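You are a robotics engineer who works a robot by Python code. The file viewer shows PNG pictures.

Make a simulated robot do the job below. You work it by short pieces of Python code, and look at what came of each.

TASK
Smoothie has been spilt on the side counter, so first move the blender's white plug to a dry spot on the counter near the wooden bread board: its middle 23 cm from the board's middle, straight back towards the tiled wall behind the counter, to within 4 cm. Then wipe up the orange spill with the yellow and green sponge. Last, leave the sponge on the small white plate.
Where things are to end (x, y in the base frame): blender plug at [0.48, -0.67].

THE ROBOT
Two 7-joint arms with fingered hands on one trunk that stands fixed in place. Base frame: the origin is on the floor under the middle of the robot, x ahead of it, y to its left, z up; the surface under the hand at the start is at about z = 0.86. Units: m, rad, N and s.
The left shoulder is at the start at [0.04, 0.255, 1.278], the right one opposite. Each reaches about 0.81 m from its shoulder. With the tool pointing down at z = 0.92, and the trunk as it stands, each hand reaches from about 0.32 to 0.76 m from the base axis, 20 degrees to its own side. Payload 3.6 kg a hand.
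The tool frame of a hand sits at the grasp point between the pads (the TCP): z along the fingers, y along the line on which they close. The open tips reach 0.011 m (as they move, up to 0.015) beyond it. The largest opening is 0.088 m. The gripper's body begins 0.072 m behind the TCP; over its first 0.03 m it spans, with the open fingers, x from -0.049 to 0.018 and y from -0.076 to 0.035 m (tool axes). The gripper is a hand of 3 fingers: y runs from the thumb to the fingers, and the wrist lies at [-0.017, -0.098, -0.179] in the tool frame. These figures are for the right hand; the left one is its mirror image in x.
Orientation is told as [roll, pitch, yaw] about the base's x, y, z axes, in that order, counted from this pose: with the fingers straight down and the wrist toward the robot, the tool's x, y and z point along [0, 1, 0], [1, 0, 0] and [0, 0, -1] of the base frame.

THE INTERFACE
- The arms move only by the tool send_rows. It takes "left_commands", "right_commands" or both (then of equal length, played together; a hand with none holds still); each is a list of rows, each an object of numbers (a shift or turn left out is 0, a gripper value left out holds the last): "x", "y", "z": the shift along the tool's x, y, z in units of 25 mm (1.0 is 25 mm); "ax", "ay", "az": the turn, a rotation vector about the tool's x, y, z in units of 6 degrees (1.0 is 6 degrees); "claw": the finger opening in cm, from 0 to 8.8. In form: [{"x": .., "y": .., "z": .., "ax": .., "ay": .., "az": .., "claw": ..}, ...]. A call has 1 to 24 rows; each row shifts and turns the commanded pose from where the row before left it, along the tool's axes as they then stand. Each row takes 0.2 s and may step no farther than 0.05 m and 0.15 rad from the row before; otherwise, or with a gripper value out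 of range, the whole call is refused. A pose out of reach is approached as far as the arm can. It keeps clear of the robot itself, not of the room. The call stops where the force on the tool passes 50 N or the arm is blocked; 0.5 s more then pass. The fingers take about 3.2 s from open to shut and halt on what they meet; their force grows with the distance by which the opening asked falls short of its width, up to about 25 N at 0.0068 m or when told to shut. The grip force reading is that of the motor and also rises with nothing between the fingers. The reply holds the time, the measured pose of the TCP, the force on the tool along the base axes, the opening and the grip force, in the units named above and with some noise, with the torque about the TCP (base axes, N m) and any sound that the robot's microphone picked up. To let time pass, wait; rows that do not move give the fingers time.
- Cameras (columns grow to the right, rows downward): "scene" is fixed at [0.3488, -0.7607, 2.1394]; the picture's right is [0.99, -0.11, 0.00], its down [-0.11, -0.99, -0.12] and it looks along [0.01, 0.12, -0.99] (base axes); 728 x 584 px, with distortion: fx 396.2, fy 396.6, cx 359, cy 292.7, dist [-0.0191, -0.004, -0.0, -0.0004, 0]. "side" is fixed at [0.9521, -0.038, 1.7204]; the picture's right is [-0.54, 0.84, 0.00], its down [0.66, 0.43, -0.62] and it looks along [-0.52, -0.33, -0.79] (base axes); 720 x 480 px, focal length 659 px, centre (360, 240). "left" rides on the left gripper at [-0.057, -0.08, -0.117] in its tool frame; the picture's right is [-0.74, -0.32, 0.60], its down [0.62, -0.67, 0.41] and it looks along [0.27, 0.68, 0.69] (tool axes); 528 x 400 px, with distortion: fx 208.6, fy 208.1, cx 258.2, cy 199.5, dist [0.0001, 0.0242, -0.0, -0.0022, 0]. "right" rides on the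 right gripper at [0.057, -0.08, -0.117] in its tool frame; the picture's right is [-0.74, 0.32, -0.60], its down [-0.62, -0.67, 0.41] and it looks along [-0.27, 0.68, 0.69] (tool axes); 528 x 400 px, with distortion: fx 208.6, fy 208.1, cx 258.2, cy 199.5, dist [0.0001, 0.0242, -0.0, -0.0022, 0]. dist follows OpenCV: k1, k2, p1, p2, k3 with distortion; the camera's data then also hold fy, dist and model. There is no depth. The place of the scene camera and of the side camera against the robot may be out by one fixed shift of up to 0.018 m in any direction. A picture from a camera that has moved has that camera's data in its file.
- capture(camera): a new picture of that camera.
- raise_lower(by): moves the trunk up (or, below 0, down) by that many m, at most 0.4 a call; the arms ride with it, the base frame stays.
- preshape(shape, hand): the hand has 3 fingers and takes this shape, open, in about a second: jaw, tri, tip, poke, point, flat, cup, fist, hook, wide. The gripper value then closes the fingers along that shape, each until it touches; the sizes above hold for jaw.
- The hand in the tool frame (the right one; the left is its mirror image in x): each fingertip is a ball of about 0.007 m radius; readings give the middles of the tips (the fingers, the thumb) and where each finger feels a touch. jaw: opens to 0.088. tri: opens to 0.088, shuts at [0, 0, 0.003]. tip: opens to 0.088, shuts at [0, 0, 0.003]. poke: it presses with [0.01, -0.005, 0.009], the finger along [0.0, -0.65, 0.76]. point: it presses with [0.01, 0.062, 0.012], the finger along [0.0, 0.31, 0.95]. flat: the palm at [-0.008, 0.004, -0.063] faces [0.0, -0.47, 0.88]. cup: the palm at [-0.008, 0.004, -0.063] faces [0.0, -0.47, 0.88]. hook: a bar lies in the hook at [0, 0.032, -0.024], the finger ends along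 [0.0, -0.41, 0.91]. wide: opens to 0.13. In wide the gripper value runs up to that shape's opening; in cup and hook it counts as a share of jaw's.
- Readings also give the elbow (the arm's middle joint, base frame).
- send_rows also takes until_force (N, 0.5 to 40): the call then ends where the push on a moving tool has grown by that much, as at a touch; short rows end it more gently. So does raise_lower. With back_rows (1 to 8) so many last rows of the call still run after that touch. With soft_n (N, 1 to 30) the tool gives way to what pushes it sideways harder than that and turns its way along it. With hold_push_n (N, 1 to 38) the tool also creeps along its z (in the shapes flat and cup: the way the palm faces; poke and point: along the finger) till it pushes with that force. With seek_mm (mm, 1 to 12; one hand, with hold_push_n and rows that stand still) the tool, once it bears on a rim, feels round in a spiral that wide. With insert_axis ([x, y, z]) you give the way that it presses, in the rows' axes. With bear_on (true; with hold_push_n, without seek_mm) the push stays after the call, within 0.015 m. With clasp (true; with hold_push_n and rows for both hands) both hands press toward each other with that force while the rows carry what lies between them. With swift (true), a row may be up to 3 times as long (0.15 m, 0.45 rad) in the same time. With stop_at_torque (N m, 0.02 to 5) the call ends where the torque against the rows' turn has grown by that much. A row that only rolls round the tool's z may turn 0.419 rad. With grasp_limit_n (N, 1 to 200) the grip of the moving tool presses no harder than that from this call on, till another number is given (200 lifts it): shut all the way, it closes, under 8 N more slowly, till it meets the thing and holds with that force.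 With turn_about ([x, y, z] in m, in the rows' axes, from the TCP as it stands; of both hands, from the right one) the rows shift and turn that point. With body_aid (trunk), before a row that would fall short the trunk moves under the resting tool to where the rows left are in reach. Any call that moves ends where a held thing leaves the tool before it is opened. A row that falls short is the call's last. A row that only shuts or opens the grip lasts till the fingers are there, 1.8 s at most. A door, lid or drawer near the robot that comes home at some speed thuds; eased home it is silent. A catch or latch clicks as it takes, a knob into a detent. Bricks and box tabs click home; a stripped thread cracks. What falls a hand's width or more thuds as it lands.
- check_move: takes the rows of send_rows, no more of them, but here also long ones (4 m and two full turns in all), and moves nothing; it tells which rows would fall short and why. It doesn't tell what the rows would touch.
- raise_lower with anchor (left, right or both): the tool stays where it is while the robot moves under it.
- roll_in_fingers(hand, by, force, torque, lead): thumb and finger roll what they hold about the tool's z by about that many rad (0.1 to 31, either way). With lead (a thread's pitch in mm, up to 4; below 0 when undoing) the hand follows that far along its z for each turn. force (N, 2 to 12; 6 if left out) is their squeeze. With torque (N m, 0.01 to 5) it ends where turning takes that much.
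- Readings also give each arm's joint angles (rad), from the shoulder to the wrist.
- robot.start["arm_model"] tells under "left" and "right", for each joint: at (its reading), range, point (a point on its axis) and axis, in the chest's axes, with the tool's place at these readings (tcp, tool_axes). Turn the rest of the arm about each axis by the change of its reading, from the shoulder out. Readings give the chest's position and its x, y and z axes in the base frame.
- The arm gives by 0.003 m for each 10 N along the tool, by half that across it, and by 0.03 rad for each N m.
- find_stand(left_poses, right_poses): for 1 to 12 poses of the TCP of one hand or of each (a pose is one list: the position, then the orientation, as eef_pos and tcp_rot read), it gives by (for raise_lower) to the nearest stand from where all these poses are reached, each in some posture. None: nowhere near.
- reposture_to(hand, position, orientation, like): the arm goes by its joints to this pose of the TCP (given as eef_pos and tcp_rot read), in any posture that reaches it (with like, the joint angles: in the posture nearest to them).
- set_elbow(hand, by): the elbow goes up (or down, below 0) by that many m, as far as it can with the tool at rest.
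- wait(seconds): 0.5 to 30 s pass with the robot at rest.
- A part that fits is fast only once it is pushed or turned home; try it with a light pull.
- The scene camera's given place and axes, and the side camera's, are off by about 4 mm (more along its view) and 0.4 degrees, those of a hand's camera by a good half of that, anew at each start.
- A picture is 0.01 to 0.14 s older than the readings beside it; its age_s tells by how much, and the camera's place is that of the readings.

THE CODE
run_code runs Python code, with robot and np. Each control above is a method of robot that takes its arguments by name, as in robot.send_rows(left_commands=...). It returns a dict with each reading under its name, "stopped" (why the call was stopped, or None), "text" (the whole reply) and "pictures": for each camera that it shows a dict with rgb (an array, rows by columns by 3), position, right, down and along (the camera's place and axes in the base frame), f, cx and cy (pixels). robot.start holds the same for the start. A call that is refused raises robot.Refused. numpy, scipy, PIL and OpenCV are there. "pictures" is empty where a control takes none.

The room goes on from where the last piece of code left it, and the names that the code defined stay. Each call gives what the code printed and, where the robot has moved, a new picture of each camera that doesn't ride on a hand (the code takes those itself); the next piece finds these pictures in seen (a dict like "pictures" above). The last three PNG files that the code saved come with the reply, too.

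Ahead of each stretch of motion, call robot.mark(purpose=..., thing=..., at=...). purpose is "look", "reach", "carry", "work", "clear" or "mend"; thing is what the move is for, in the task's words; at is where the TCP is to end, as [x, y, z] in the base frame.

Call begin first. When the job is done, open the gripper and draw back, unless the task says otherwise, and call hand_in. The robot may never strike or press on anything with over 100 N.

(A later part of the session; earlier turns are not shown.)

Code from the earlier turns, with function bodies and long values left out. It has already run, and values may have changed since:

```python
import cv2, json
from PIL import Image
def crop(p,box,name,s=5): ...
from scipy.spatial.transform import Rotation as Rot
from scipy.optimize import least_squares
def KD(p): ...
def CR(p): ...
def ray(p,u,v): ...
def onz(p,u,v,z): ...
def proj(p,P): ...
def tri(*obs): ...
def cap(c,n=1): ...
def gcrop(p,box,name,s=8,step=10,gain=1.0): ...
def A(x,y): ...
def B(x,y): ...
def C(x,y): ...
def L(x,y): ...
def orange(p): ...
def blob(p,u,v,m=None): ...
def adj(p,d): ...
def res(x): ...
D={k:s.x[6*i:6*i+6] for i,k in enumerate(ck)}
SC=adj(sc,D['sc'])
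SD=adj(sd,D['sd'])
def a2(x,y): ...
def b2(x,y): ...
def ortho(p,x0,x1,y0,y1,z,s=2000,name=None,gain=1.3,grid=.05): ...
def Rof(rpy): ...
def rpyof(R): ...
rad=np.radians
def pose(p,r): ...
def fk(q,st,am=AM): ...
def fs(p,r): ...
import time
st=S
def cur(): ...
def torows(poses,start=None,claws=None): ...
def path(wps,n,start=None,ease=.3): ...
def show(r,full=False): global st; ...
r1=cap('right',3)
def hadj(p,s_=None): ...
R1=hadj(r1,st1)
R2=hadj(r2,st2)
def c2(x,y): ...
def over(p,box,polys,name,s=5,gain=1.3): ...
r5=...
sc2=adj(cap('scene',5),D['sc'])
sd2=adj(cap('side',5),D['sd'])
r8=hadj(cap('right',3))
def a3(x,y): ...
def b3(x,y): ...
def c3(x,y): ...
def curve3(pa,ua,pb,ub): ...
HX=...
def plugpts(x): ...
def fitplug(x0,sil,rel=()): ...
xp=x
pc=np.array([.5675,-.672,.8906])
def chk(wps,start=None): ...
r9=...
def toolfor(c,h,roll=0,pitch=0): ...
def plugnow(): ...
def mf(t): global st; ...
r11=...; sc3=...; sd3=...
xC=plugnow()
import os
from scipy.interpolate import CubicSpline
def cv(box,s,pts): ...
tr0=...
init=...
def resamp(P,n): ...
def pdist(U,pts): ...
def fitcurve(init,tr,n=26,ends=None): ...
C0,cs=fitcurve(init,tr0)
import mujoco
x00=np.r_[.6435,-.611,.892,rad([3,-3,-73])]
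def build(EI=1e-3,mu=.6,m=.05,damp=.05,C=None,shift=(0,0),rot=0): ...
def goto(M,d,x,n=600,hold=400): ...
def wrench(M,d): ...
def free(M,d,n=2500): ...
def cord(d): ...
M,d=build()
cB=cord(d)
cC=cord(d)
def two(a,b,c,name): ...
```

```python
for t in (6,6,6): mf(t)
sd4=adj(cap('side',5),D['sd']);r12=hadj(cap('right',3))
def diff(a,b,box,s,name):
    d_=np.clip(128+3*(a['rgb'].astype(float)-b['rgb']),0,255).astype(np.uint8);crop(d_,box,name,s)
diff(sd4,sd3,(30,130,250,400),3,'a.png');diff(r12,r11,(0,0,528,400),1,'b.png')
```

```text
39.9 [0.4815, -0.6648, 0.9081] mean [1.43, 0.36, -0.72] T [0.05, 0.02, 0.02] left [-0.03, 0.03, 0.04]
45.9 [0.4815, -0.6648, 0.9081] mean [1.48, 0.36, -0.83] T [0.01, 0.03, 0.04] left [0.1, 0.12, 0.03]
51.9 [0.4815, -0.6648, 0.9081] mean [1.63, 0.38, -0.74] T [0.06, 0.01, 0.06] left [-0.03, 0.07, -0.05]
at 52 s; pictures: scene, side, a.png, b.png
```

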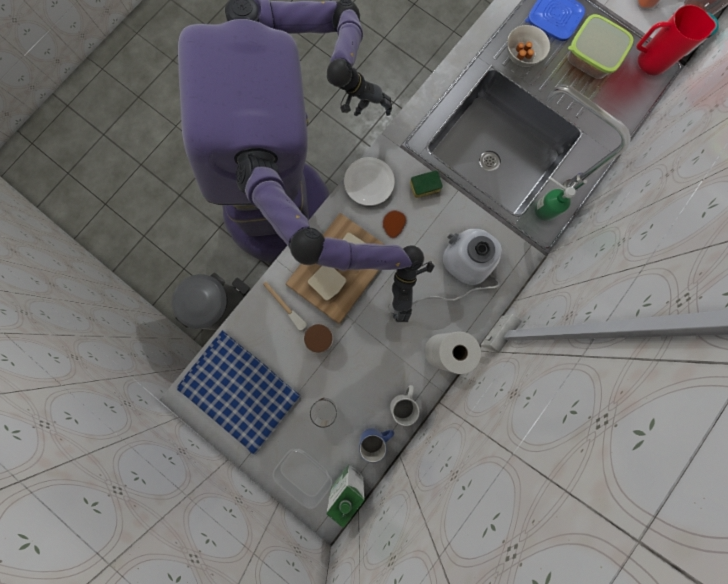

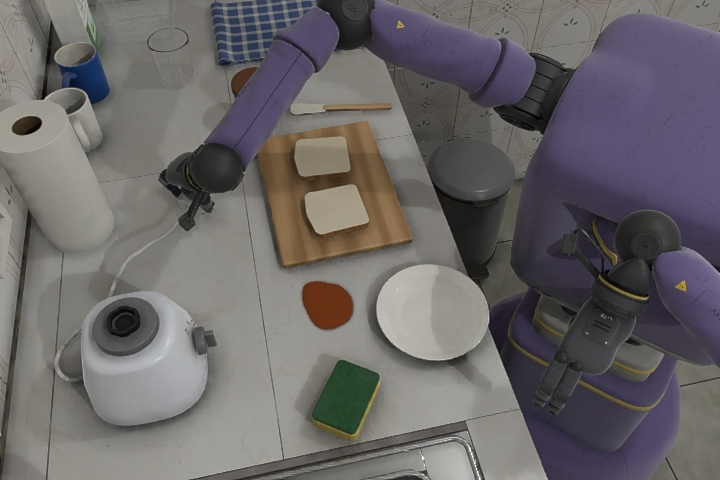

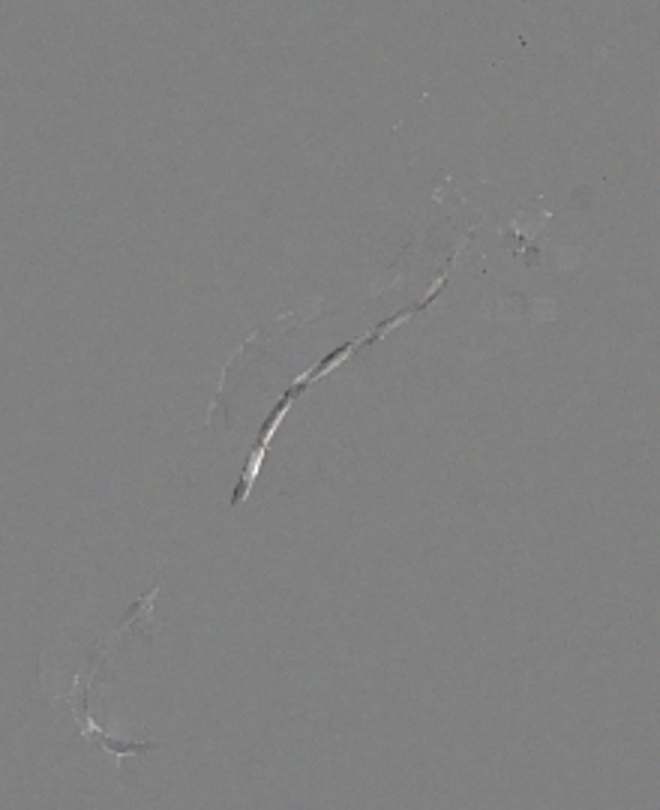

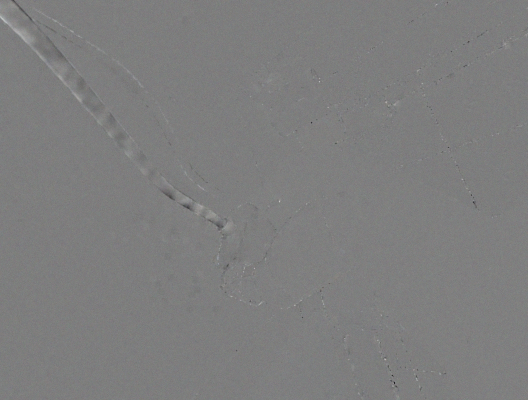

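```python
trB=[(sc2,cv((405,260),10,[(207,370),(210,310),(235,265),(290,243),(370,248),(450,285),(525,333),(590,318),(690,288),(770,283),(870,279),(940,270),(972,250),(950,210),(910,187),(865,158)])),
(sd2,cv((30,210),5,[(715,200),(733,223),(660,233),(580,252),(510,287),(465,345),(437,415),(250,587),(190,625),(130,685),(97,770),(110,830),(160,860),(215,857),(258,840)])),
(r9,cv((150,140),5,[(350,435),(290,382),(230,305),(208,220),(235,120),(295,45),(340,5)])),
(r8,cv((0,120),4,[(180,595),(90,668),(10,745)]))]
trC=[(sc3,cv((385,260),8,[(230,342),(290,315),(350,298),(410,292),(460,307),(520,320),(580,305),(640,278),(690,245),(770,225),(860,217),(900,208),(897,175),(865,145)])),
(sd3,cv((30,130),4,[(590,372),(545,412),(470,460),(400,510),(360,560),(335,615),(320,662),(198,803),(150,845),(115,895),(107,935),(125,980),(165,998),(205,990)])),
(r11,cv((0,0),2,[(440,447),(390,412),(335,382),(270,308),(200,220),(120,125),(30,30)]))]
trA=[(SD,cv((30,110),4,[(646,430),(645,480),(625,513),(560,540),(490,578),(430,622),(390,675),(365,730),(203,882),(150,930),(113,980),(106,1020),(125,1062),(165,1078),(205,1070)])),
(r5,cv((0,0),2,[(430,530),(380,567),(320,603),(270,615),(190,602),(100,570),(10,535)]))]
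xB=np.r_[.5675,-.6715,.8906,rad([-28.4,8.9,-97])]
xA=np.r_[.4935,-.6655,.914,rad([2,-3,-137])]
N=20
def reps(x): 
    R=Rot.from_euler('xyz',x[3:]).as_matrix();return x[:3]+R@[-.027,0,0],R
def expm(v):
    return cv2.Rodrigues(v)[0]
def shoot(P,w,pe,gj,k0,kN,gw):
    # w = wrench on cord end / EI
    seg=np.diff(P,axis=0);l=np.linalg.norm(seg,axis=1);R=np.eye(3);p=P[0].copy();out=[p];Ms=[]
    for i in range(N+1):
        r=pe-p;F=w[:3]+[0,0,-gw*(N-i)/N/2]
        Mo=w[3:]+np.array([r[1]*F[2]-r[2]*F[1],r[2]*F[0]-r[0]*F[2],r[0]*F[1]-r[1]*F[0]])
        j=min(i,N-1);t=R@seg[j]/l[j];th=(Mo+(gj-1)*(Mo@t)*t)*l[j]*(k0 if i==0 else kN if i==N else 1)
        R=expm(th)@R;Ms.append(np.linalg.norm(Mo))
        if i<N: p=p+R@seg[i];out.append(p)
    return np.array(out),R,np.array(Ms)
states=[(x00,tr0),(xA,trA),(xB,trB),(xC,trC)]
Sp=CubicSpline(np.arange(N+1),np.eye(N+1))(np.linspace(0,N,70))
Pi=np.r_[C0[::-1][:-1],[reps(x00)[0]]];Pi=resamp(Pi,N+1)[0]
def unpack(z): return z[:63].reshape(-1,3),z[63:87].reshape(4,6),z[87:90],z[90:93]
def f(z,det=False):
    P,Wr,(gj,k0,kN),dr=unpack(z);Rr=expm(dr)@reps(x00)[1];r=[];cs=[]
    for (x,tr),w in zip(states,Wr):
        pe,Re=reps(x);Q,R,Ms=shoot(P,w,pe,gj,k0,kN,100);cs.append((Q,Ms));Qs=Sp@Q
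        rr=np.concatenate([pdist(proj(p,Qs),t)/(1 if p['f']>300 else 2.5) for p,t in tr])/.6
        r+=[rr,(Q[-1]-pe)/.0015,cv2.Rodrigues(R@Rr@Re.T)[0][:,0]/.05]
        if det: print('rms',np.sqrt(np.mean(rr**2)),r[-2],r[-1])
    sl=np.linalg.norm(np.diff(P,axis=0),axis=1)
    r+=[np.diff(P,3,axis=0).ravel()*80,(sl-sl.mean())*600,(P[0]-Pi[0])*100,Wr[0,:3]/80,Wr[0,3:]/3,[(gj-1)/.5,(k0-.5)/.6,(kN-.5)/.6],dr/.15]
    if det: return cs
    return np.concatenate(r)
z0=np.r_[Pi.ravel(),np.zeros(6),-650,-100,100,3,-20,-3,-190,-40,70,4,-2,-2,-620,-186,170,-2,-25,-28,1,.8,.2,0,0,0]
t0=time.time()
s=least_squares(f,z0,x_scale=np.r_[[.003]*63,([50]*3+[3]*3)*4,.3,.3,.3,.1,.1,.1],max_nfev=40)
print(s.cost,time.time()-t0);zf=s.x;cs=f(zf,True);Pf,Wr,par,dr=unpack(zf);print(Wr,par,dr,resamp(Pf,3)[1],Pf[:2]);print([c[1].round(0) for c in cs])
two(sc2,sd2,cs[2][0],'a.png');two(sc3,sd3,cs[3][0],'b.png');two(SC,SD,cs[0][0],'c.png')
```

```text
338884.99024362053 1.5182607173919678
rms 36.50551330980242 [-130.6529  -16.8039  208.6915] [-1.376  61.0802 -2.9864]
rms 77.58694177443336 [  98.7303 -202.9086  -57.9303] [ -8.6548 -32.9842 -26.1998]
rms 65.21350472174225 [  89.4356 -215.5871 -121.4203] [-49.708   25.7911  26.01  ]
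rms 29.229192024589615 [ -82.5384 -164.504    48.6501] [22.0886 -8.3697 48.5   ]
[[ -132.322    301.6781  -135.3359    20.5905    32.2302    24.6546]
 [-1128.0341 -2829.9265   544.8257   -46.0912  -160.061   -881.6295]
 [-1227.3072  -238.4677   127.8536   -14.6414   -24.3266   -44.6842]
 [-1290.9385  1218.9914    50.4212    -0.8839   -21.684    339.1369]] [  1.5966 -17.1049  -6.234 ] [ 1.3955 -2.0801 -0.7734] 2.273893509058369 [[ 0.6117 -0.5237  1.0379]
 [ 0.6653 -0.455   0.8671]]
[array([ 98., 148., 117., 128., 119., 131., 136., 129., 127., 134., 148.,
       145., 153., 175., 172., 169., 176., 177., 157., 173., 173.]), array([ 875.,  595.,  474.,  800.,  545., 1002.,  904., 1091., 1039.,
        942.,  953., 1215., 1276., 1197.,  761.,  611.,  794.,  420.,
        468.,  571.,  424.]), array([247., 390., 470., 398., 392., 411., 362., 328., 251., 238., 221.,
       328., 327., 385., 479., 438., 420., 477., 518., 554., 454.]), array([226., 529., 461., 462., 397., 173.,  29., 170., 338., 231., 139.,
       207., 248., 274., 416., 283., 423., 672., 614., 643., 818.])]
at 52 s; pictures: a.png, b.png, c.png
```

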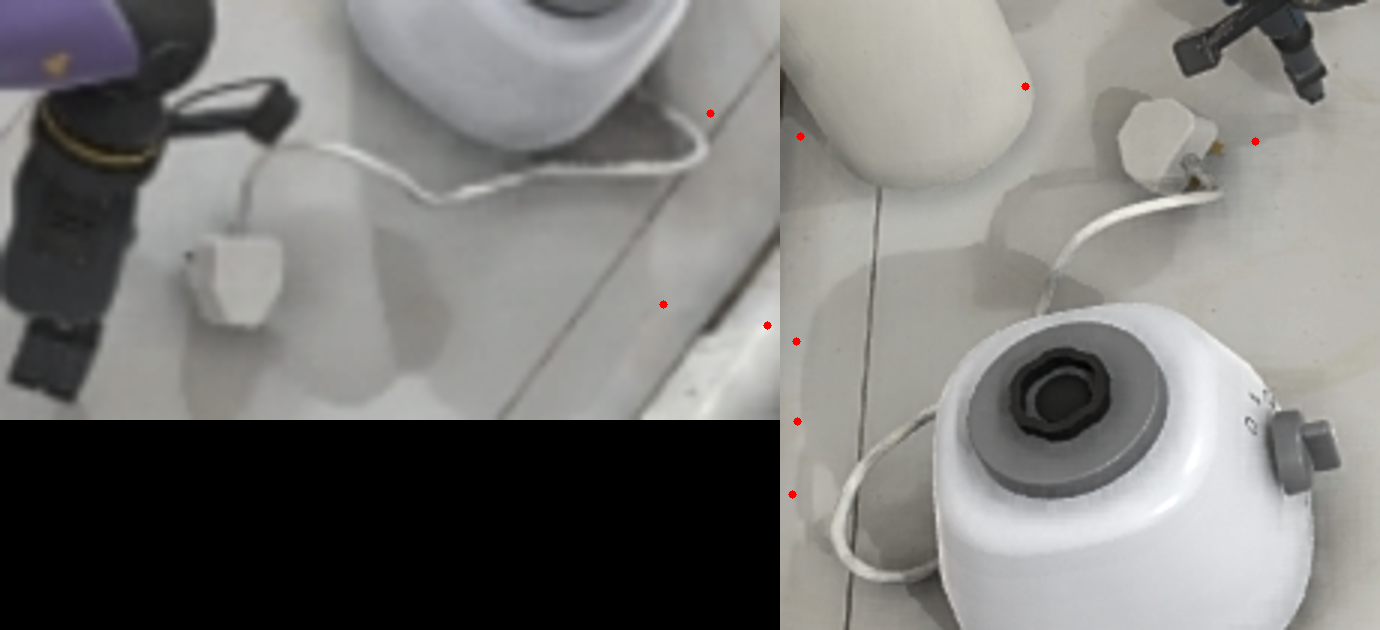

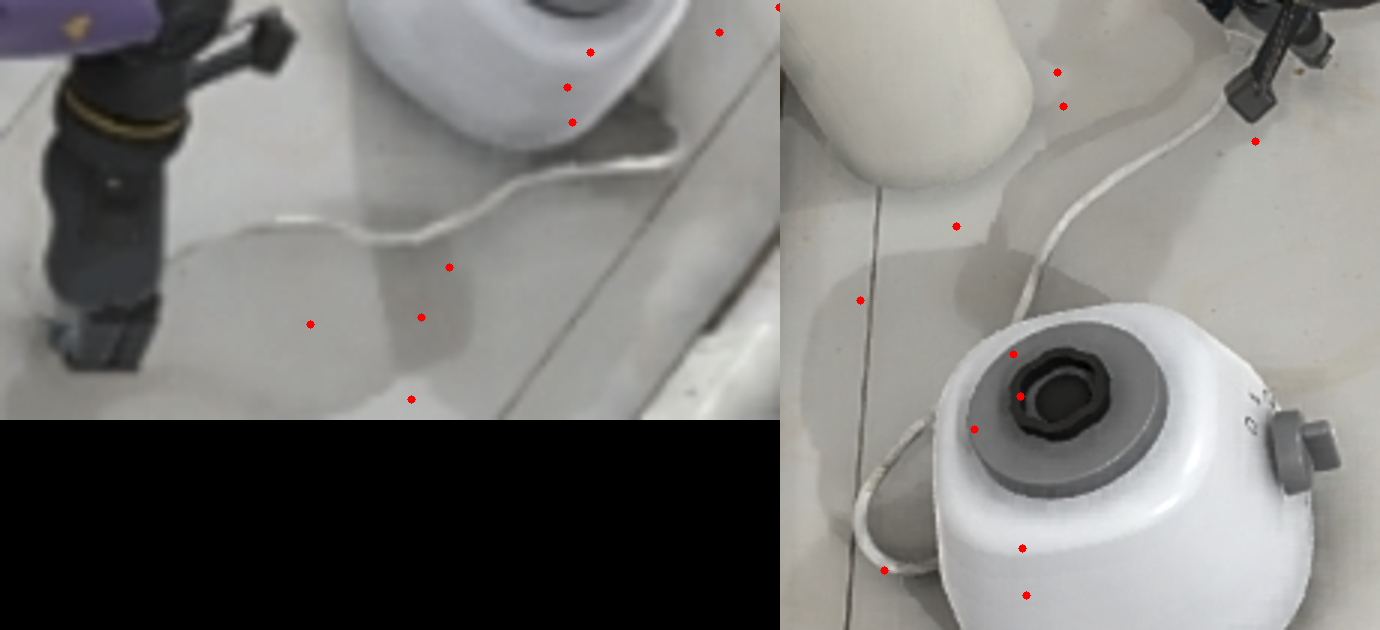

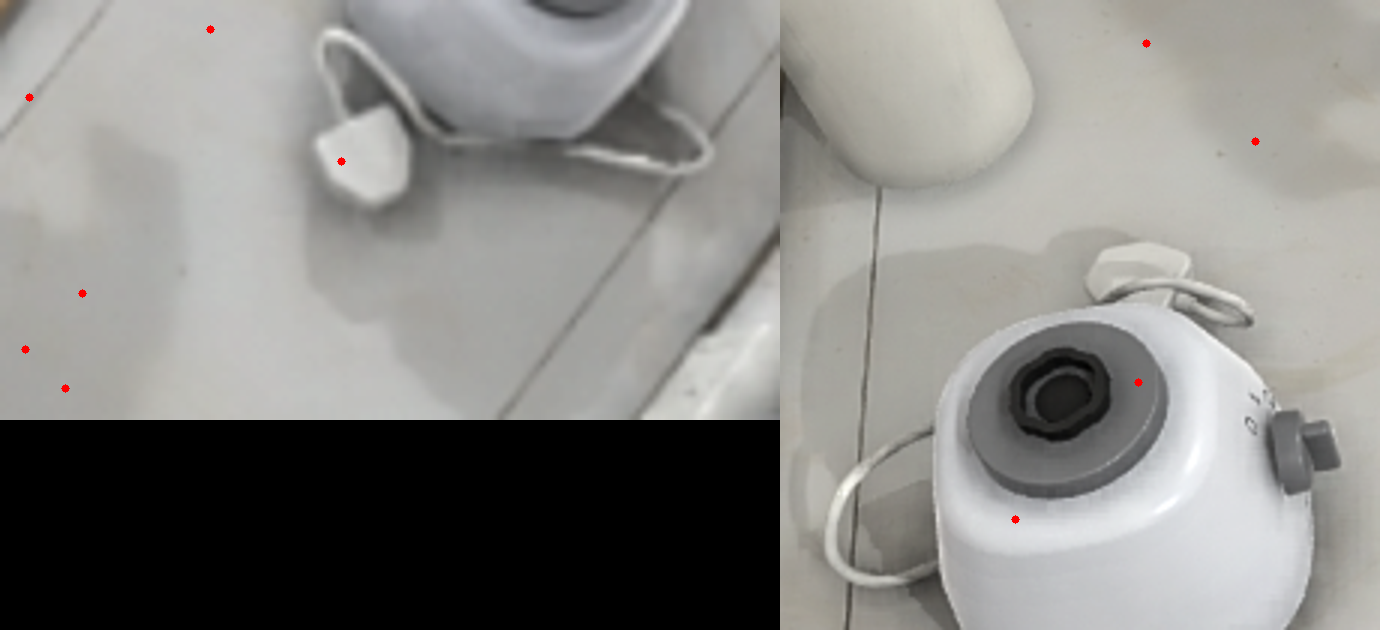

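```python
M,d=build();Qi=[Pi];Wi=[np.zeros(6)]
for x,_ in states[1:]:
    goto(M,d,x+np.r_[0,0,.002,0,0,0]);Qi.append(np.r_[cord(d),[reps(x)[0]]]);w=wrench(M,d);w[2]+=.056*9.81
    w[3:]+=np.cross(x[:3]-reps(x)[0],w[:3]);Wi.append(-w/1e-3)
def coll(P,Q,w,gj,k0,kN,gw=80):
    seg=np.diff(P,axis=0);l=np.linalg.norm(seg,axis=1);R=np.eye(3)
    F=w[:3]+np.c_[np.zeros((N+1,2)),-gw*(N-np.arange(N+1))/N/2]
    Mo=w[3:]+np.cross(Q[-1]-Q,F);t=np.gradient(Q,axis=0);t/=np.linalg.norm(t,axis=1)[:,None]
    th=(Mo+(gj-1)*(Mo*t).sum(1)[:,None]*t)*l.mean();th[0]*=k0;th[-1]*=kN;out=[]
    for i in range(N+1):
        R=expm(th[i])@R
        if i<N: out.append(R@seg[i])
    return np.array(out)-np.diff(Q,axis=0),R,np.linalg.norm(Mo,axis=1)
cache={}
def f(z,det=False):
    P,Wr,(gj,k0,kN),dr=unpack(z);Rr=expm(dr)@reps(x00)[1];r=[];cs=[];QQ=z[93:].reshape(4,N,3)
    for j,((x,tr),w) in enumerate(zip(states,Wr)):
        pe,Re=reps(x);Q=np.r_[[P[0]],QQ[j]];e,R,Ms=coll(P,Q,w,gj,k0,kN);cs.append((Q,Ms));key=Q.tobytes()
        if key not in cache: cache[key]=np.concatenate([pdist(proj(p,Sp@Q),t)/(1 if p['f']>300 else 2.5) for p,t in tr])/.6
        rr=cache[key]
        r+=[rr,e.ravel()/.0003,(Q[-1]-pe)/.0015,cv2.Rodrigues(R@Rr@Re.T)[0][:,0]/.05]
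        if det: print('rms',np.sqrt(np.mean(rr**2)),np.sqrt(np.mean(r[-3]**2)),r[-2],r[-1])
    sl=np.linalg.norm(np.diff(P,axis=0),axis=1)
    r+=[np.diff(P,3,axis=0).ravel()*80,(sl-sl.mean())*600,(P[0]-Pi[0])*100,Wr[0,:3]/80,Wr[0,3:]/3,[(gj-1)/.5,(k0-.5)/.6,(kN-.5)/.6],dr/.15]
    if det: return cs
    return np.concatenate(r)
z0=np.r_[Pi.ravel(),np.ravel(Wi),1,1,0,0,0,0,np.array(Qi)[:,1:].ravel()]
t0=time.time()
s=least_squares(f,z0,x_scale=np.r_[[.003]*63,([50]*3+[3]*3)*4,.3,.3,.3,.1,.1,.1,[.003]*240],max_nfev=40);cache={}
print(s.cost,time.time()-t0);zf=s.x;cs=f(zf,True);Pf,Wr,par,dr=unpack(zf);print(Wr,par,dr,resamp(Pf,3)[1],Pf[:2],Pf[-1]);print([c[1].round(0) for c in cs])
two(sc2,sd2,cs[2][0],'a.png');two(sc3,sd3,cs[3][0],'b.png')
```

```text
185.10833269006994 14.67390251159668
rms 0.8636755790413976 0.45362644850319334 [ 0.9422 -1.2389 -1.2269] [ 0.3157 -0.6624 -0.1346]
rms 1.4298754661144086 0.18036994191630626 [-1.445   0.5087 -4.7763] [-0.1957  2.8062 -0.3878]
rms 1.1834668082545234 0.3371848997507119 [1.3311 1.5696 2.9667] [-0.6431 -0.0513 -0.8052]
rms 1.0291207859900378 0.31973800501926086 [-2.7054  0.8256  0.3911] [-0.1076 -2.4168  1.2584]
[[ -65.5221   13.6088   44.3295   -0.2983   -2.1929    0.0883]
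 [-860.3975  -83.6293  144.0436   -0.9632  -18.2539   -2.0827]
 [-275.8136  -39.6081   60.9307    0.0424   -4.3415   -2.2604]
 [-983.5805 -210.0864  196.0135   -0.0343  -33.8965  -22.6983]] [ 1.2525  0.5146 -0.0034] [-0.0273 -0.0928  0.0705] 0.4271358451933768 [[ 0.801  -0.6115  0.8829]
 [ 0.8069 -0.5959  0.873 ]] [ 0.6626 -0.5815  0.8776]
[array([2., 3., 2., 0., 1., 2., 2., 2., 1., 1., 1., 1., 2., 2., 2., 2., 2.,
       3., 3., 3., 2.]), array([11., 25.,  7., 11., 16., 14., 11.,  5.,  5.,  8.,  9.,  7., 12.,
       10.,  9., 15., 20., 24., 26., 23., 18.]), array([ 4.,  8.,  4.,  4.,  7.,  7.,  6.,  4.,  2.,  2.,  3.,  2.,  6.,
        6.,  6.,  9., 11., 12., 12.,  9.,  5.]), array([12., 27.,  7., 14., 18., 15., 12.,  6.,  5.,  9., 10.,  8., 13.,
       12., 10., 17., 24., 30., 34., 35., 41.])]
at 52 s; pictures: a.png, b.png
```

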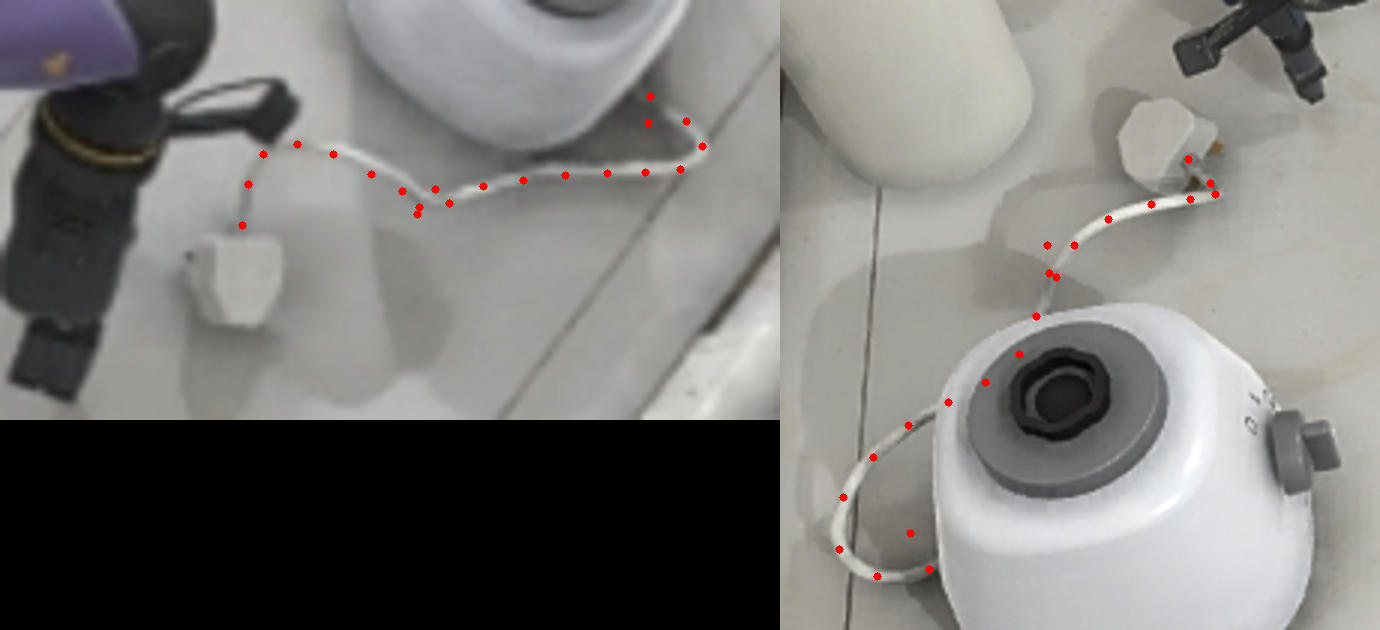

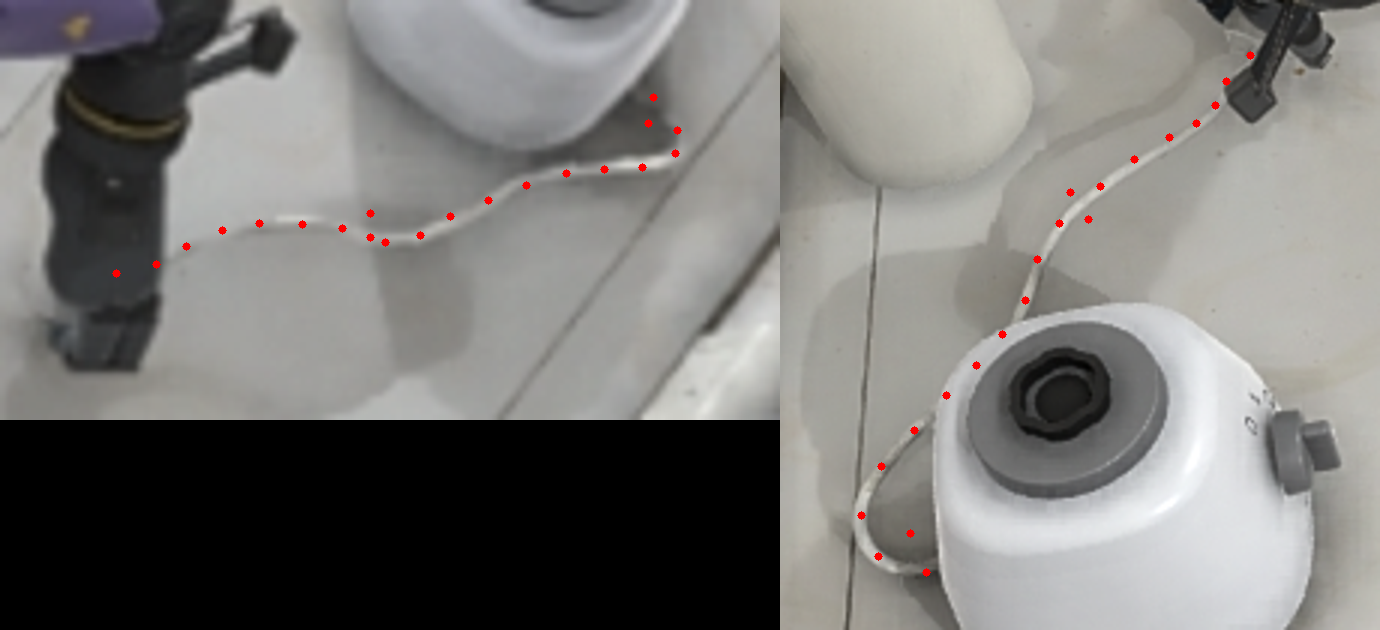

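```python
f_old=f
def f2(z):
    P=z[:63].reshape(-1,3);sl=np.linalg.norm(np.diff(P,axis=0),axis=1)
    return np.r_[f_old(z),np.diff(P,3,axis=0).ravel()*220,np.diff(P,2,axis=0).ravel()*120,(sl-sl.mean())*2000,(P[0]-Pi[0])*[500,500,200],z[63:66]/25,z[66:69]/1]
s=least_squares(f2,z0,x_scale=np.r_[[.003]*63,([50]*3+[3]*3)*4,.3,.3,.3,.1,.1,.1,[.003]*240],max_nfev=40);cache={}
print(s.cost);zf=s.x;cs=f(zf,True);Pf,Wr,par,dr=unpack(zf);print(Wr,par,dr,resamp(Pf,3)[1],Pf[:2],Pf[-1])
two(sc2,sd2,cs[2][0],'a.png');two(sc3,sd3,cs[3][0],'b.png');two(SC,SD,cs[0][0],'c.png')
```

```text
173.31515489013384
rms 0.764880023629609 0.3158920616644574 [ 0.8427 -1.5276 -1.6457] [ 0.3661 -0.2455 -0.1201]
rms 1.423938483448526 0.21457426073739566 [-1.455   0.7825 -4.609 ] [-0.2587  2.4349 -0.5044]
rms 1.0724562076877215 0.3518393115312244 [1.2665 1.1811 2.8648] [-1.0076 -0.5761 -0.4839]
rms 1.082970484761584 0.22341077069484896 [-1.7428  1.0266  0.3932] [ 0.3607 -2.1951  1.0132]
[[  32.2981   -9.5895   52.7578   -0.3656   -1.1167   -0.6581]
 [-803.8016  -63.1984  145.1928   -0.2037  -17.4687   -0.1851]
 [-172.9468  -27.7156   62.9568    0.3032   -3.7391   -2.0383]
 [-922.9903 -185.9141  189.6193    0.2715  -30.618   -20.6652]] [ 1.3372  0.2991 -0.0268] [ 0.0836 -0.1158  0.1309] 0.38353297888535043 [[ 0.7986 -0.5921  0.8755]
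 [ 0.8146 -0.6025  0.8726]] [ 0.638  -0.6016  0.82  ]
at 52 s; pictures: a.png, b.png, c.png
```

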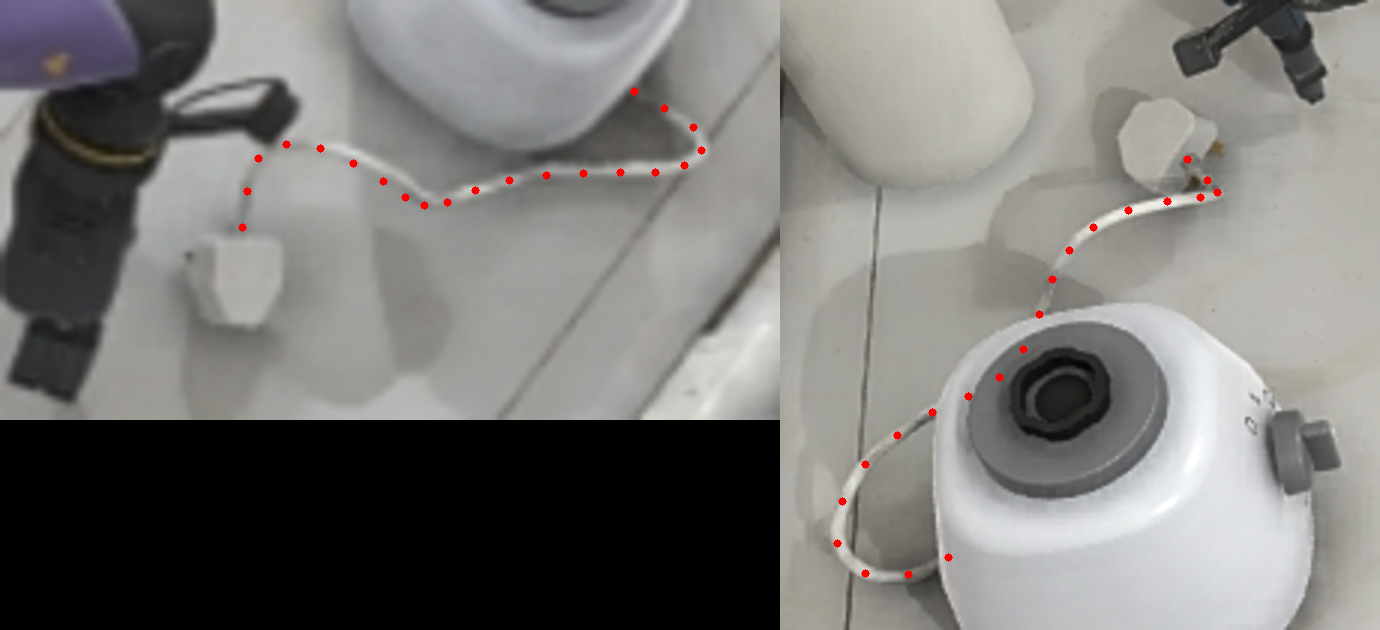

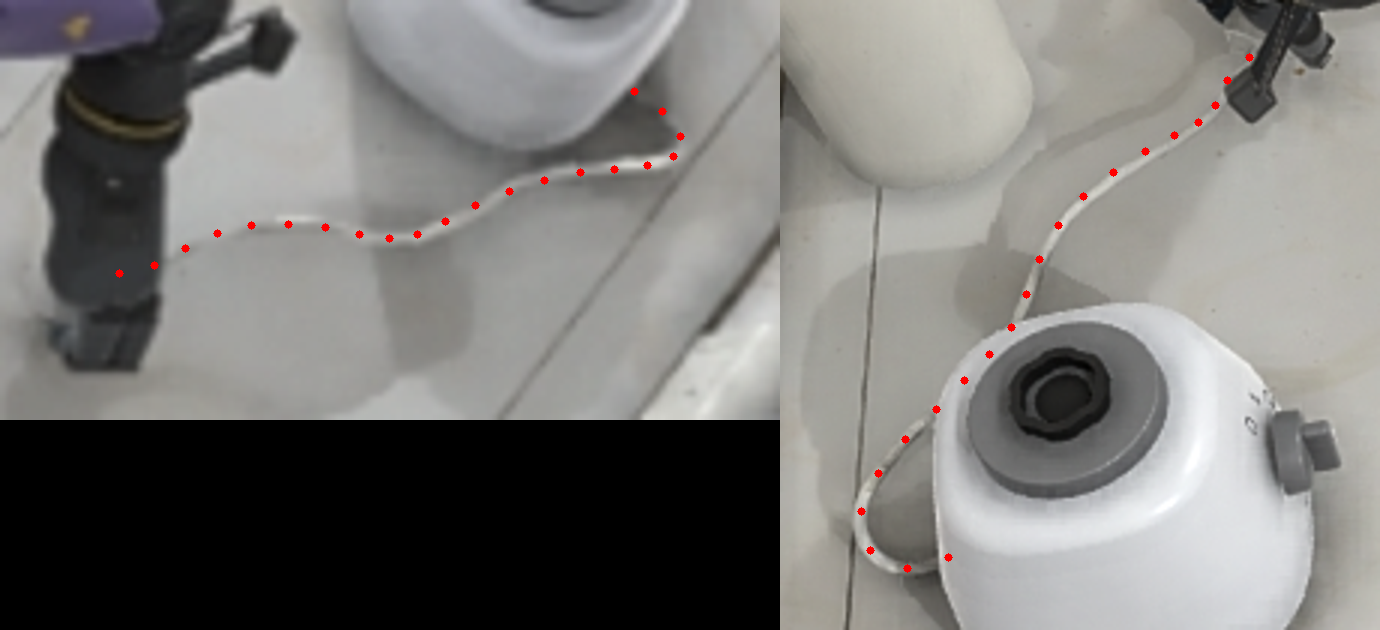

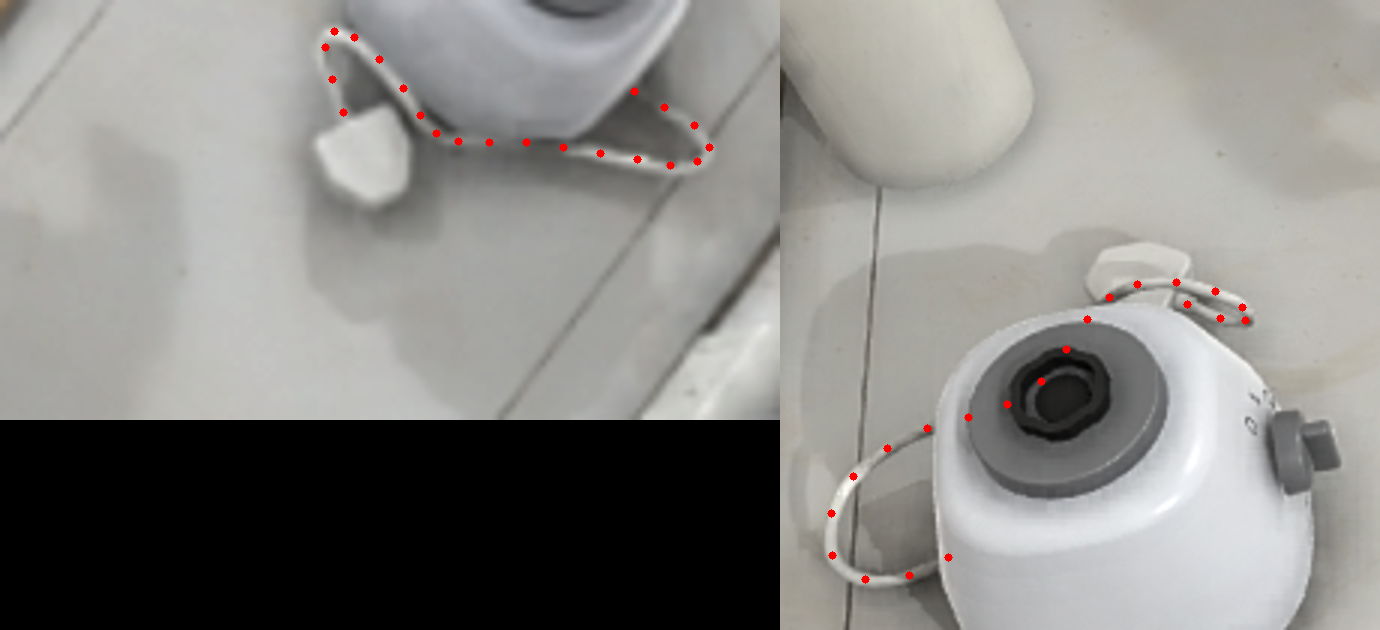

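```python
bc=np.array([.7402,-.5274,0])
def build(EI=1.55e-3,mu=.6,m=.042,damp=.05,shift=(0,0),rot=0):
    Rp=expm(dr)@reps(x00)[1];P=Pf.copy();c=P[-1]+Rp@[.027,0,0];l=resamp(P,3)[1]/20;k=EI/l
    Rz=Rot.from_euler('z',rad(rot)).as_matrix();sh=np.r_[shift,0]
    P=(P-bc)@Rz.T+bc+sh;c=Rz@(c-bc)+bc+sh;Rp=Rz@Rp
    f=lambda v:' '.join('%.6f'%a for a in v)
    q=Rot.from_matrix(Rp).as_quat()[[3,0,1,2]]
    th=np.linspace(0,2*np.pi,32,endpoint=False);se=np.c_[np.sign(np.cos(th))*abs(np.cos(th))**.6,np.sign(np.sin(th))*abs(np.sin(th))**.6]
    V=np.r_[np.c_[se*.074,[0]*32],np.c_[se*.06,[.12]*32]]
    s=''
    for i in range(20):
        kk=k*(3.3 if i==0 else 1)
        s+=f'<body name="c{i}" pos="{f(P[i]-(P[i-1] if i else 0))}"><joint type="ball" stiffness="{kk}" damping="{k*damp}" armature="2e-6"/><geom type="capsule" size=".003" fromto="0 0 0 {f(P[i+1]-P[i])}" mass=".0007" contype="{0 if i<2 else 1}" conaffinity="0"/>'
    s+=f'<body name="plug" pos="{f(c-P[19])}" quat="{f(q)}"><geom type="mesh" mesh="pl" mass="{m}" conaffinity="0"/>'
    for u,v,h in[(-.011,-.011,.028),(-.011,.011,.028),(.011,0,.032)]: s+=f'<geom type="box" pos="{u} {v} {-h/2}" size=".003 .003 {h/2}" mass=".002" conaffinity="0"/>'
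    s+='</body>'*21
    xml=f'''<mujoco><option timestep="0.001" integrator="implicitfast" cone="elliptic" impratio="30"/><default><geom friction="{mu}" solref=".005 1" solimp=".98 .999 .001"/></default>
    <asset><mesh name="pl" vertex="{f(np.r_[np.c_[HX,[.01]*8],np.c_[HX,[-.01]*8]].ravel())}"/><mesh name="bl" vertex="{f(V.ravel())}"/></asset>
    <worldbody><geom type="plane" size="2 2 .1" pos="0 0 .86"/><geom type="mesh" mesh="bl" pos="{f(bc+sh+[0,0,.86])}" euler="0 0 {45+rot}"/>
    <body name="mc" mocap="true" pos="{f(c)}" quat="{f(q)}"/>{s}</worldbody><equality><weld body1="mc" body2="plug" solref=".003 1" solimp=".99 .999 .001"/></equality></mujoco>'''
    M=mujoco.MjModel.from_xml_string(xml);d=mujoco.MjData(M);M.opt.disableflags|=int(mujoco.mjtDisableBit.mjDSBL_CONTACT);mujoco.mj_forward(M,d)
    goto(M,d,xC,300,200);M.opt.disableflags=0
    return M,d
def goto(M,d,x,n=400,hold=250):
    b=d.body('plug');p0=b.xpos.copy();Ra=Rot.from_matrix(b.xmat.reshape(3,3).copy());v=(Rot.from_euler('xyz',x[3:])*Ra.inv()).as_rotvec();d.eq_active[0]=1
    t=np.linspace(0,1,n)[:,None];Pp=p0+(x[:3]-p0)*t;qs=(Rot.from_rotvec(v*t)*Ra).as_quat()[:,[3,0,1,2]]
    for i in range(n): d.mocap_pos[0]=Pp[i];d.mocap_quat[0]=qs[i];mujoco.mj_step(M,d)
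    mujoco.mj_step(M,d,hold)
PV=np.r_[np.c_[HX,[.01]*8],np.c_[HX,[-.01]*8],[[u+a,v+b,-h] for u,v,h in[(-.011,-.011,.028),(-.011,.011,.028),(.011,0,.032)] for a in(-.003,.003) for b in(-.003,.003)]]
def onc(x,y,roll,pitch,h,dz=0):
    e=rad([roll,pitch,h-180]);return np.r_[x,y,.8603+dz-Rot.from_euler('xyz',e).apply(PV)[:,2].min(),e]
t0=time.time()
for mu in(.4,.5,.6,.8,1.0):
  for damp in(.01,.05):
    M,d=build(mu=mu,damp=damp);w=wrench(M,d)
    goto(M,d,onc(.476,-.672,0,-3,42));a=free(M,d)
    goto(M,d,onc(.5675,-.6715,-28,9,83,.01));goto(M,d,onc(.5675,-.6715,-28,9,83));b=free(M,d)
    goto(M,d,x00+[0,0,.01,0,0,0]);goto(M,d,x00);print(mu,damp,w[:3],a,b,free(M,d))
print(time.time()-t0)
```

```text
0.4 0.01 [ 1.2459  0.2723 -0.7317] [  0.678  -0.676   0.891   0.001 -33.981 155.811] [  0.598  -0.674   0.884 -55.74   17.267 105.392] [  0.64   -0.606   0.89   -0.003 -10.307 101.011]
0.4 0.05 [ 1.2553  0.2772 -0.7312] [  0.628  -0.654   0.89  -57.539 -26.444 131.736] [  0.591  -0.672   0.884 -55.743  17.269 100.346] [  0.641  -0.606   0.89   -0.002 -10.307 101.374]
0.5 0.01 [ 1.2459  0.2723 -0.7317] [  0.648  -0.67    0.891  -0.004 -34.107 126.577] [  0.594  -0.674   0.884 -55.743  17.269 103.306] [  0.64   -0.606   0.89   -0.003 -10.307 101.376]
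0.5 0.05 [ 1.2553  0.2772 -0.7312] [  0.628  -0.666   0.885 -64.718  -0.001 131.24 ] [  0.587  -0.672   0.884 -55.743  17.269  96.584] [  0.641  -0.606   0.89   -0.002 -10.307 101.536]
0.6 0.01 [ 1.2459  0.2723 -0.7317] [  0.634  -0.667   0.891  -0.007 -34.072 114.864] [  0.585  -0.674   0.884 -55.746  17.27   96.461] [  0.641  -0.606   0.89   -0.002 -10.307 100.463]
0.6 0.05 [ 1.2553  0.2772 -0.7312] [  0.618  -0.669   0.885 -64.718   0.002 123.13 ] [  0.585  -0.672   0.884 -55.744  17.27   95.748] [  0.642  -0.606   0.89   -0.002 -10.307 100.764]
0.8 0.01 [ 1.2459  0.2723 -0.7317] [  0.616  -0.662   0.892  -6.726 -34.585 101.675] [  0.583  -0.673   0.884 -55.746  17.271  95.623] [  0.641  -0.606   0.89   -0.002 -10.307  98.537]
0.8 0.05 [ 1.2553  0.2772 -0.7312] [  0.6    -0.685   0.884 -55.742  17.268 109.558] [  0.585  -0.672   0.884 -55.744  17.27   94.939] [  0.642  -0.606   0.89   -0.002 -10.307 100.476]
1.0 0.01 [ 1.2459  0.2723 -0.7317] [  0.63   -0.658   0.89  -57.545 -26.424 135.178] [  0.583  -0.673   0.884 -55.747  17.271  95.651] [  0.641  -0.606   0.89   -0.002 -10.307  98.826]
1.0 0.05 [ 1.2553  0.2772 -0.7312] [  0.585  -0.688   0.884 -55.748  17.271  98.657] [  0.585  -0.672   0.884 -55.744  17.27   94.962] [  0.642  -0.606   0.89   -0.002 -10.307 100.613]
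13.603630304336548
at 52 s; pictures: none, as the robot has not moved
```

```python
def build2(mu=.8,damp=.05,fl=0,tor=0,**k):
    M,d=build(mu=mu,damp=damp,**k);M.dof_frictionloss[:]=fl;M.dof_solimp[:,:2]=[.999,.9999];M.dof_solref[:,0]=.002
    if tor: M.geom_condim[:]=6;M.geom_friction[:,1]=tor;M.geom_friction[:,2]=tor/5
    return M,d
t0=time.time()
for kw in [dict(mu=.8,damp=.2),dict(mu=1,damp=.2,tor=.01),dict(mu=.6,damp=.2,tor=.01),dict(mu=1,damp=.05,tor=.01),dict(mu=1,damp=.1,tor=.02),dict(mu=.5,damp=.03,fl=.003),dict(mu=.5,damp=.03,fl=.006),dict(mu=.8,damp=.03,fl=.003),dict(mu=.5,damp=.1,fl=.003),dict(mu=.8,damp=.1,fl=.0015)]:
    M,d=build2(**kw)
    goto(M,d,onc(.476,-.672,0,-3,42));a=free(M,d)
    print(kw,a,round(time.time()-t0))
```

```text
{'mu': 0.8, 'damp': 0.2} [  0.548  -0.701   0.88  -90.     33.362  68.701] 1
{'mu': 1, 'damp': 0.2, 'tor': 0.01} [  0.548  -0.692   0.884 -78.92    7.717  74.113] 1
{'mu': 0.6, 'damp': 0.2, 'tor': 0.01} [  0.561  -0.681   0.885 -64.726   0.008  81.124] 1
{'mu': 1, 'damp': 0.05, 'tor': 0.01} [  0.592  -0.687   0.884 -55.747  17.271 105.863] 2
{'mu': 1, 'damp': 0.1, 'tor': 0.02} [  0.567  -0.689   0.884 -69.133  16.754  87.795] 2
{'mu': 0.5, 'damp': 0.03, 'fl': 0.003} [  0.622  -0.674   0.884 -55.736  17.261 132.018] 3
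{'mu': 0.5, 'damp': 0.03, 'fl': 0.006} [  0.594  -0.673   0.885 -64.351  -1.422 116.318] 3
{'mu': 0.8, 'damp': 0.03, 'fl': 0.003} [  0.589  -0.689   0.882 -68.959  31.529 106.851] 4
{'mu': 0.5, 'damp': 0.1, 'fl': 0.003} [  0.572  -0.678   0.885 -63.491   2.462  96.912] 5
{'mu': 0.8, 'damp': 0.1, 'fl': 0.0015} [  0.563  -0.691   0.884 -70.259  15.79   86.345] 5
at 52 s; pictures: none, as the robot has not moved
```

```python
goal=np.array([.48,-.67]);t0=time.time()
def trial(kw,x,y,roll,pitch,h,n=2500):
    M,d=build2(**kw);k=int(max(abs(roll),abs(h-10))//100)+1
    for t in np.linspace(0,1,k+1)[1:]:
        goto(M,d,np.r_[x,y,.915,rad([roll*t,pitch*t,10+(h-10)*t-180])],200,0)
    goto(M,d,onc(x,y,roll,pitch,h,.001),150,500);w=wrench(M,d);a=free(M,d,n)
    return round(float(np.linalg.norm(a[:2]-goal)),3),a,w.round(3)
base=dict(mu=.6,damp=.2)
for roll in(0,-45,-90,-135,-180,-270,-360,45,90,135,180,270,360):
    for h in(-30,10,55):
        print(roll,h,*trial(base,.505,-.665,roll,0,h))
for h in(-90,-180,-300,120,200,400): print('h',h,*trial(base,.52,-.665,0,0,h))
print(time.time()-t0)
```

```text
0 -30 0.091 [  0.566  -0.699   0.885 -64.726   0.007  86.603] [ 0.81   0.382 -0.714  0.006  0.056  0.078]
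0 10 0.087 [  0.566  -0.682   0.885 -64.725   0.008  85.102] [ 0.668  0.231 -0.67  -0.     0.041  0.039]
0 55 0.083 [  0.561  -0.69    0.881 -83.485  33.191  74.195] [ 1.191  0.059 -0.676 -0.006  0.038 -0.033]
-45 -30 0.073 [  0.55   -0.69    0.88  -89.994  33.363  65.908] [ 0.912  0.511 -0.567  0.007  0.01   0.114]
-45 10 0.074 [  0.554  -0.67    0.885 -64.728   0.007  75.732] [ 0.614  0.262 -0.549  0.002  0.006  0.051]
-45 55 0.072 [  0.551  -0.684   0.88  -89.991  33.367  66.769] [ 0.997  0.077 -0.57  -0.002  0.009 -0.019]
-90 -30 0.065 [  0.545  -0.665   0.88  -89.993  33.363  59.234] [ 0.886  0.43  -0.252 -0.003 -0.05   0.091]
-90 10 0.066 [  0.546  -0.67    0.88  -89.994  33.363  60.44 ] [ 0.452  0.238 -0.331  0.001 -0.035  0.043]
-90 55 0.067 [  0.547  -0.674   0.88  -89.995  33.363  63.915] [ 0.918  0.064 -0.456  0.002 -0.018 -0.019]
-135 -30 0.072 [  0.546  -0.642   0.88  -89.99   33.363  55.035] [ 0.655  0.204 -0.048 -0.012 -0.072  0.037]
-135 10 0.065 [  0.544  -0.657   0.88  -89.993  33.363  57.359] [ 0.132  0.098 -0.071 -0.001 -0.07   0.013]
-135 55 0.067 [  0.547  -0.665   0.88  -89.995  33.363  62.95 ] [ 0.917  0.051 -0.342  0.007 -0.042 -0.028]
-180 -30 0.058 [   0.536   -0.656    0.882 -179.984   42.011  -20.622] [ 0.329  0.009  0.034 -0.013 -0.067 -0.008]
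-180 10 0.056 [   0.536   -0.669    0.882 -179.984   41.685  -16.885] [-0.184 -0.143  0.078  0.001 -0.085 -0.029]
-180 55 0.067 [  0.546  -0.659   0.88  -89.995  33.363  61.035] [ 1.016  0.012 -0.085  0.02  -0.068 -0.053]
-270 -30 0.099 [  0.551  -0.601   0.881 -85.323  33.274  48.073] [ 0.599  0.046 -0.553 -0.008  0.01  -0.011]
-270 10 0.104 [  0.548  -0.591   0.88  -89.99   33.364  42.364] [ 0.197 -0.248 -0.541 -0.013  0.014 -0.061]
-270 55 0.09 [  0.544  -0.607   0.88  -89.992  33.364  45.672] [ 0.561 -0.421 -0.479 -0.014 -0.004 -0.113]
-360 -30 0.139 [  0.572  -0.566   0.884 -55.968  16.878  52.625] [ 0.847  0.175 -0.736 -0.013  0.057  0.018]
-360 10 0.139 [  0.565  -0.56    0.881 -77.24   32.707  40.38 ] [ 0.281  0.006 -0.729 -0.025  0.06  -0.007]
-360 55 0.212 [  0.683  -0.61    0.881 141.01   22.496 163.327] [ 0.711 -0.029 -0.71  -0.032  0.05  -0.034]
45 -30 0.131 [  0.589  -0.742   0.885 -64.726   0.007 101.32 ] [ 0.803  0.248 -0.71   0.007  0.057  0.038]
45 10 0.1 [  0.575  -0.7     0.885 -64.724   0.008  92.696] [ 0.736  0.132 -0.724 -0.001  0.059  0.007]
45 55 0.093 [  0.568  -0.699   0.881 -76.274  32.601  81.122] [ 1.441 -0.005 -0.752 -0.008  0.064 -0.064]
90 -30 0.156 [  0.609  -0.757   0.885 -64.724   0.007 113.367] [ 0.87   0.183 -0.625  0.011  0.037  0.017]
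90 10 0.111 [  0.582  -0.714   0.885 -64.724   0.008  97.757] [ 0.823  0.02  -0.675  0.002  0.051 -0.03 ]
90 55 0.106 [  0.584  -0.691   0.885 -64.723   0.008  99.261] [ 1.621 -0.134 -0.724 -0.005  0.068 -0.111]
135 -30 0.112 [  0.579  -0.618   0.879 154.056  16.064 -80.162] [ 1.006  0.176 -0.54   0.015  0.012  0.01 ]
135 10 0.122 [  0.588  -0.727   0.885 -64.724   0.007 102.141] [ 0.905 -0.049 -0.577  0.009  0.022 -0.053]
135 55 0.114 [  0.586  -0.712   0.885 -64.724   0.008 100.832] [ 1.571 -0.293 -0.565  0.01   0.028 -0.147]
180 -30 0.106 [  0.58   -0.635   0.879 153.893  16.162 -80.343] [-0.106  0.059  1.223 -0.017 -0.118 -0.016]
180 10 0.154 [  0.609  -0.755   0.885 -64.724   0.007 114.13 ] [-0.083 -0.308  0.907  0.047 -0.101 -0.05 ]
180 55 0.139 [  0.599  -0.741   0.885 -64.724   0.007 108.624] [ 1.459 -0.074  0.066  0.061 -0.034 -0.122]
270 -30 0.104 [  0.583  -0.658   0.879 153.816  16.205 -74.661] [ 1.286  0.523  0.424  0.001 -0.099  0.083]
270 10 0.104 [  0.581  -0.647   0.879 153.796  16.214 -75.319] [ 0.827  0.243  0.027  0.025 -0.068  0.02 ]
270 55 0.103 [  0.583  -0.663   0.879 153.796  16.214 -71.136] [ 1.219 -0.01  -0.369  0.03  -0.031 -0.05 ]
360 -30 0.105 [  0.585  -0.676   0.879 153.778  16.226 -68.644] [ 1.525  0.668 -0.558  0.033  0.014  0.133]
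360 10 0.106 [  0.586  -0.675   0.879 154.246  16.449 -68.788] [ 1.188  0.337 -0.556  0.027  0.014  0.049]
360 55 0.112 [  0.59   -0.692   0.879 154.668  16.601 -64.865] [ 1.594  0.111 -0.609  0.022  0.026 -0.04 ]
h -90 0.104 [  0.581  -0.645   0.879 153.98   16.116 -76.518] [ 2.765  1.096 -0.812  0.017  0.063  0.187]
h -180 0.206 [  0.677  -0.731   0.89  -57.613 -26.22  179.491] [10.534  1.79  -1.334  0.008  0.089 -0.023]
h -300 0.117 [  0.594  -0.698   0.879 155.76   17.028 -63.35 ] [ 1.285  0.088 -0.594  0.021  0.02  -0.032]
h 120 0.08 [  0.56   -0.676   0.881 -81.251  33.053  73.097] [ 3.733 -0.1   -0.822 -0.014  0.048 -0.194]
h 200 0.109 [  0.585  -0.64    0.884 -55.742  17.269  88.07 ] [10.519  1.855 -1.442 -0.012  0.088  0.005]
h 400 0.12 [  0.585  -0.612   0.882 135.353  24.841 -89.584] [ 0.167 -0.302 -0.716 -0.02   0.045 -0.07 ]
29.495753049850464
at 52 s; pictures: none, as the robot has not moved
```

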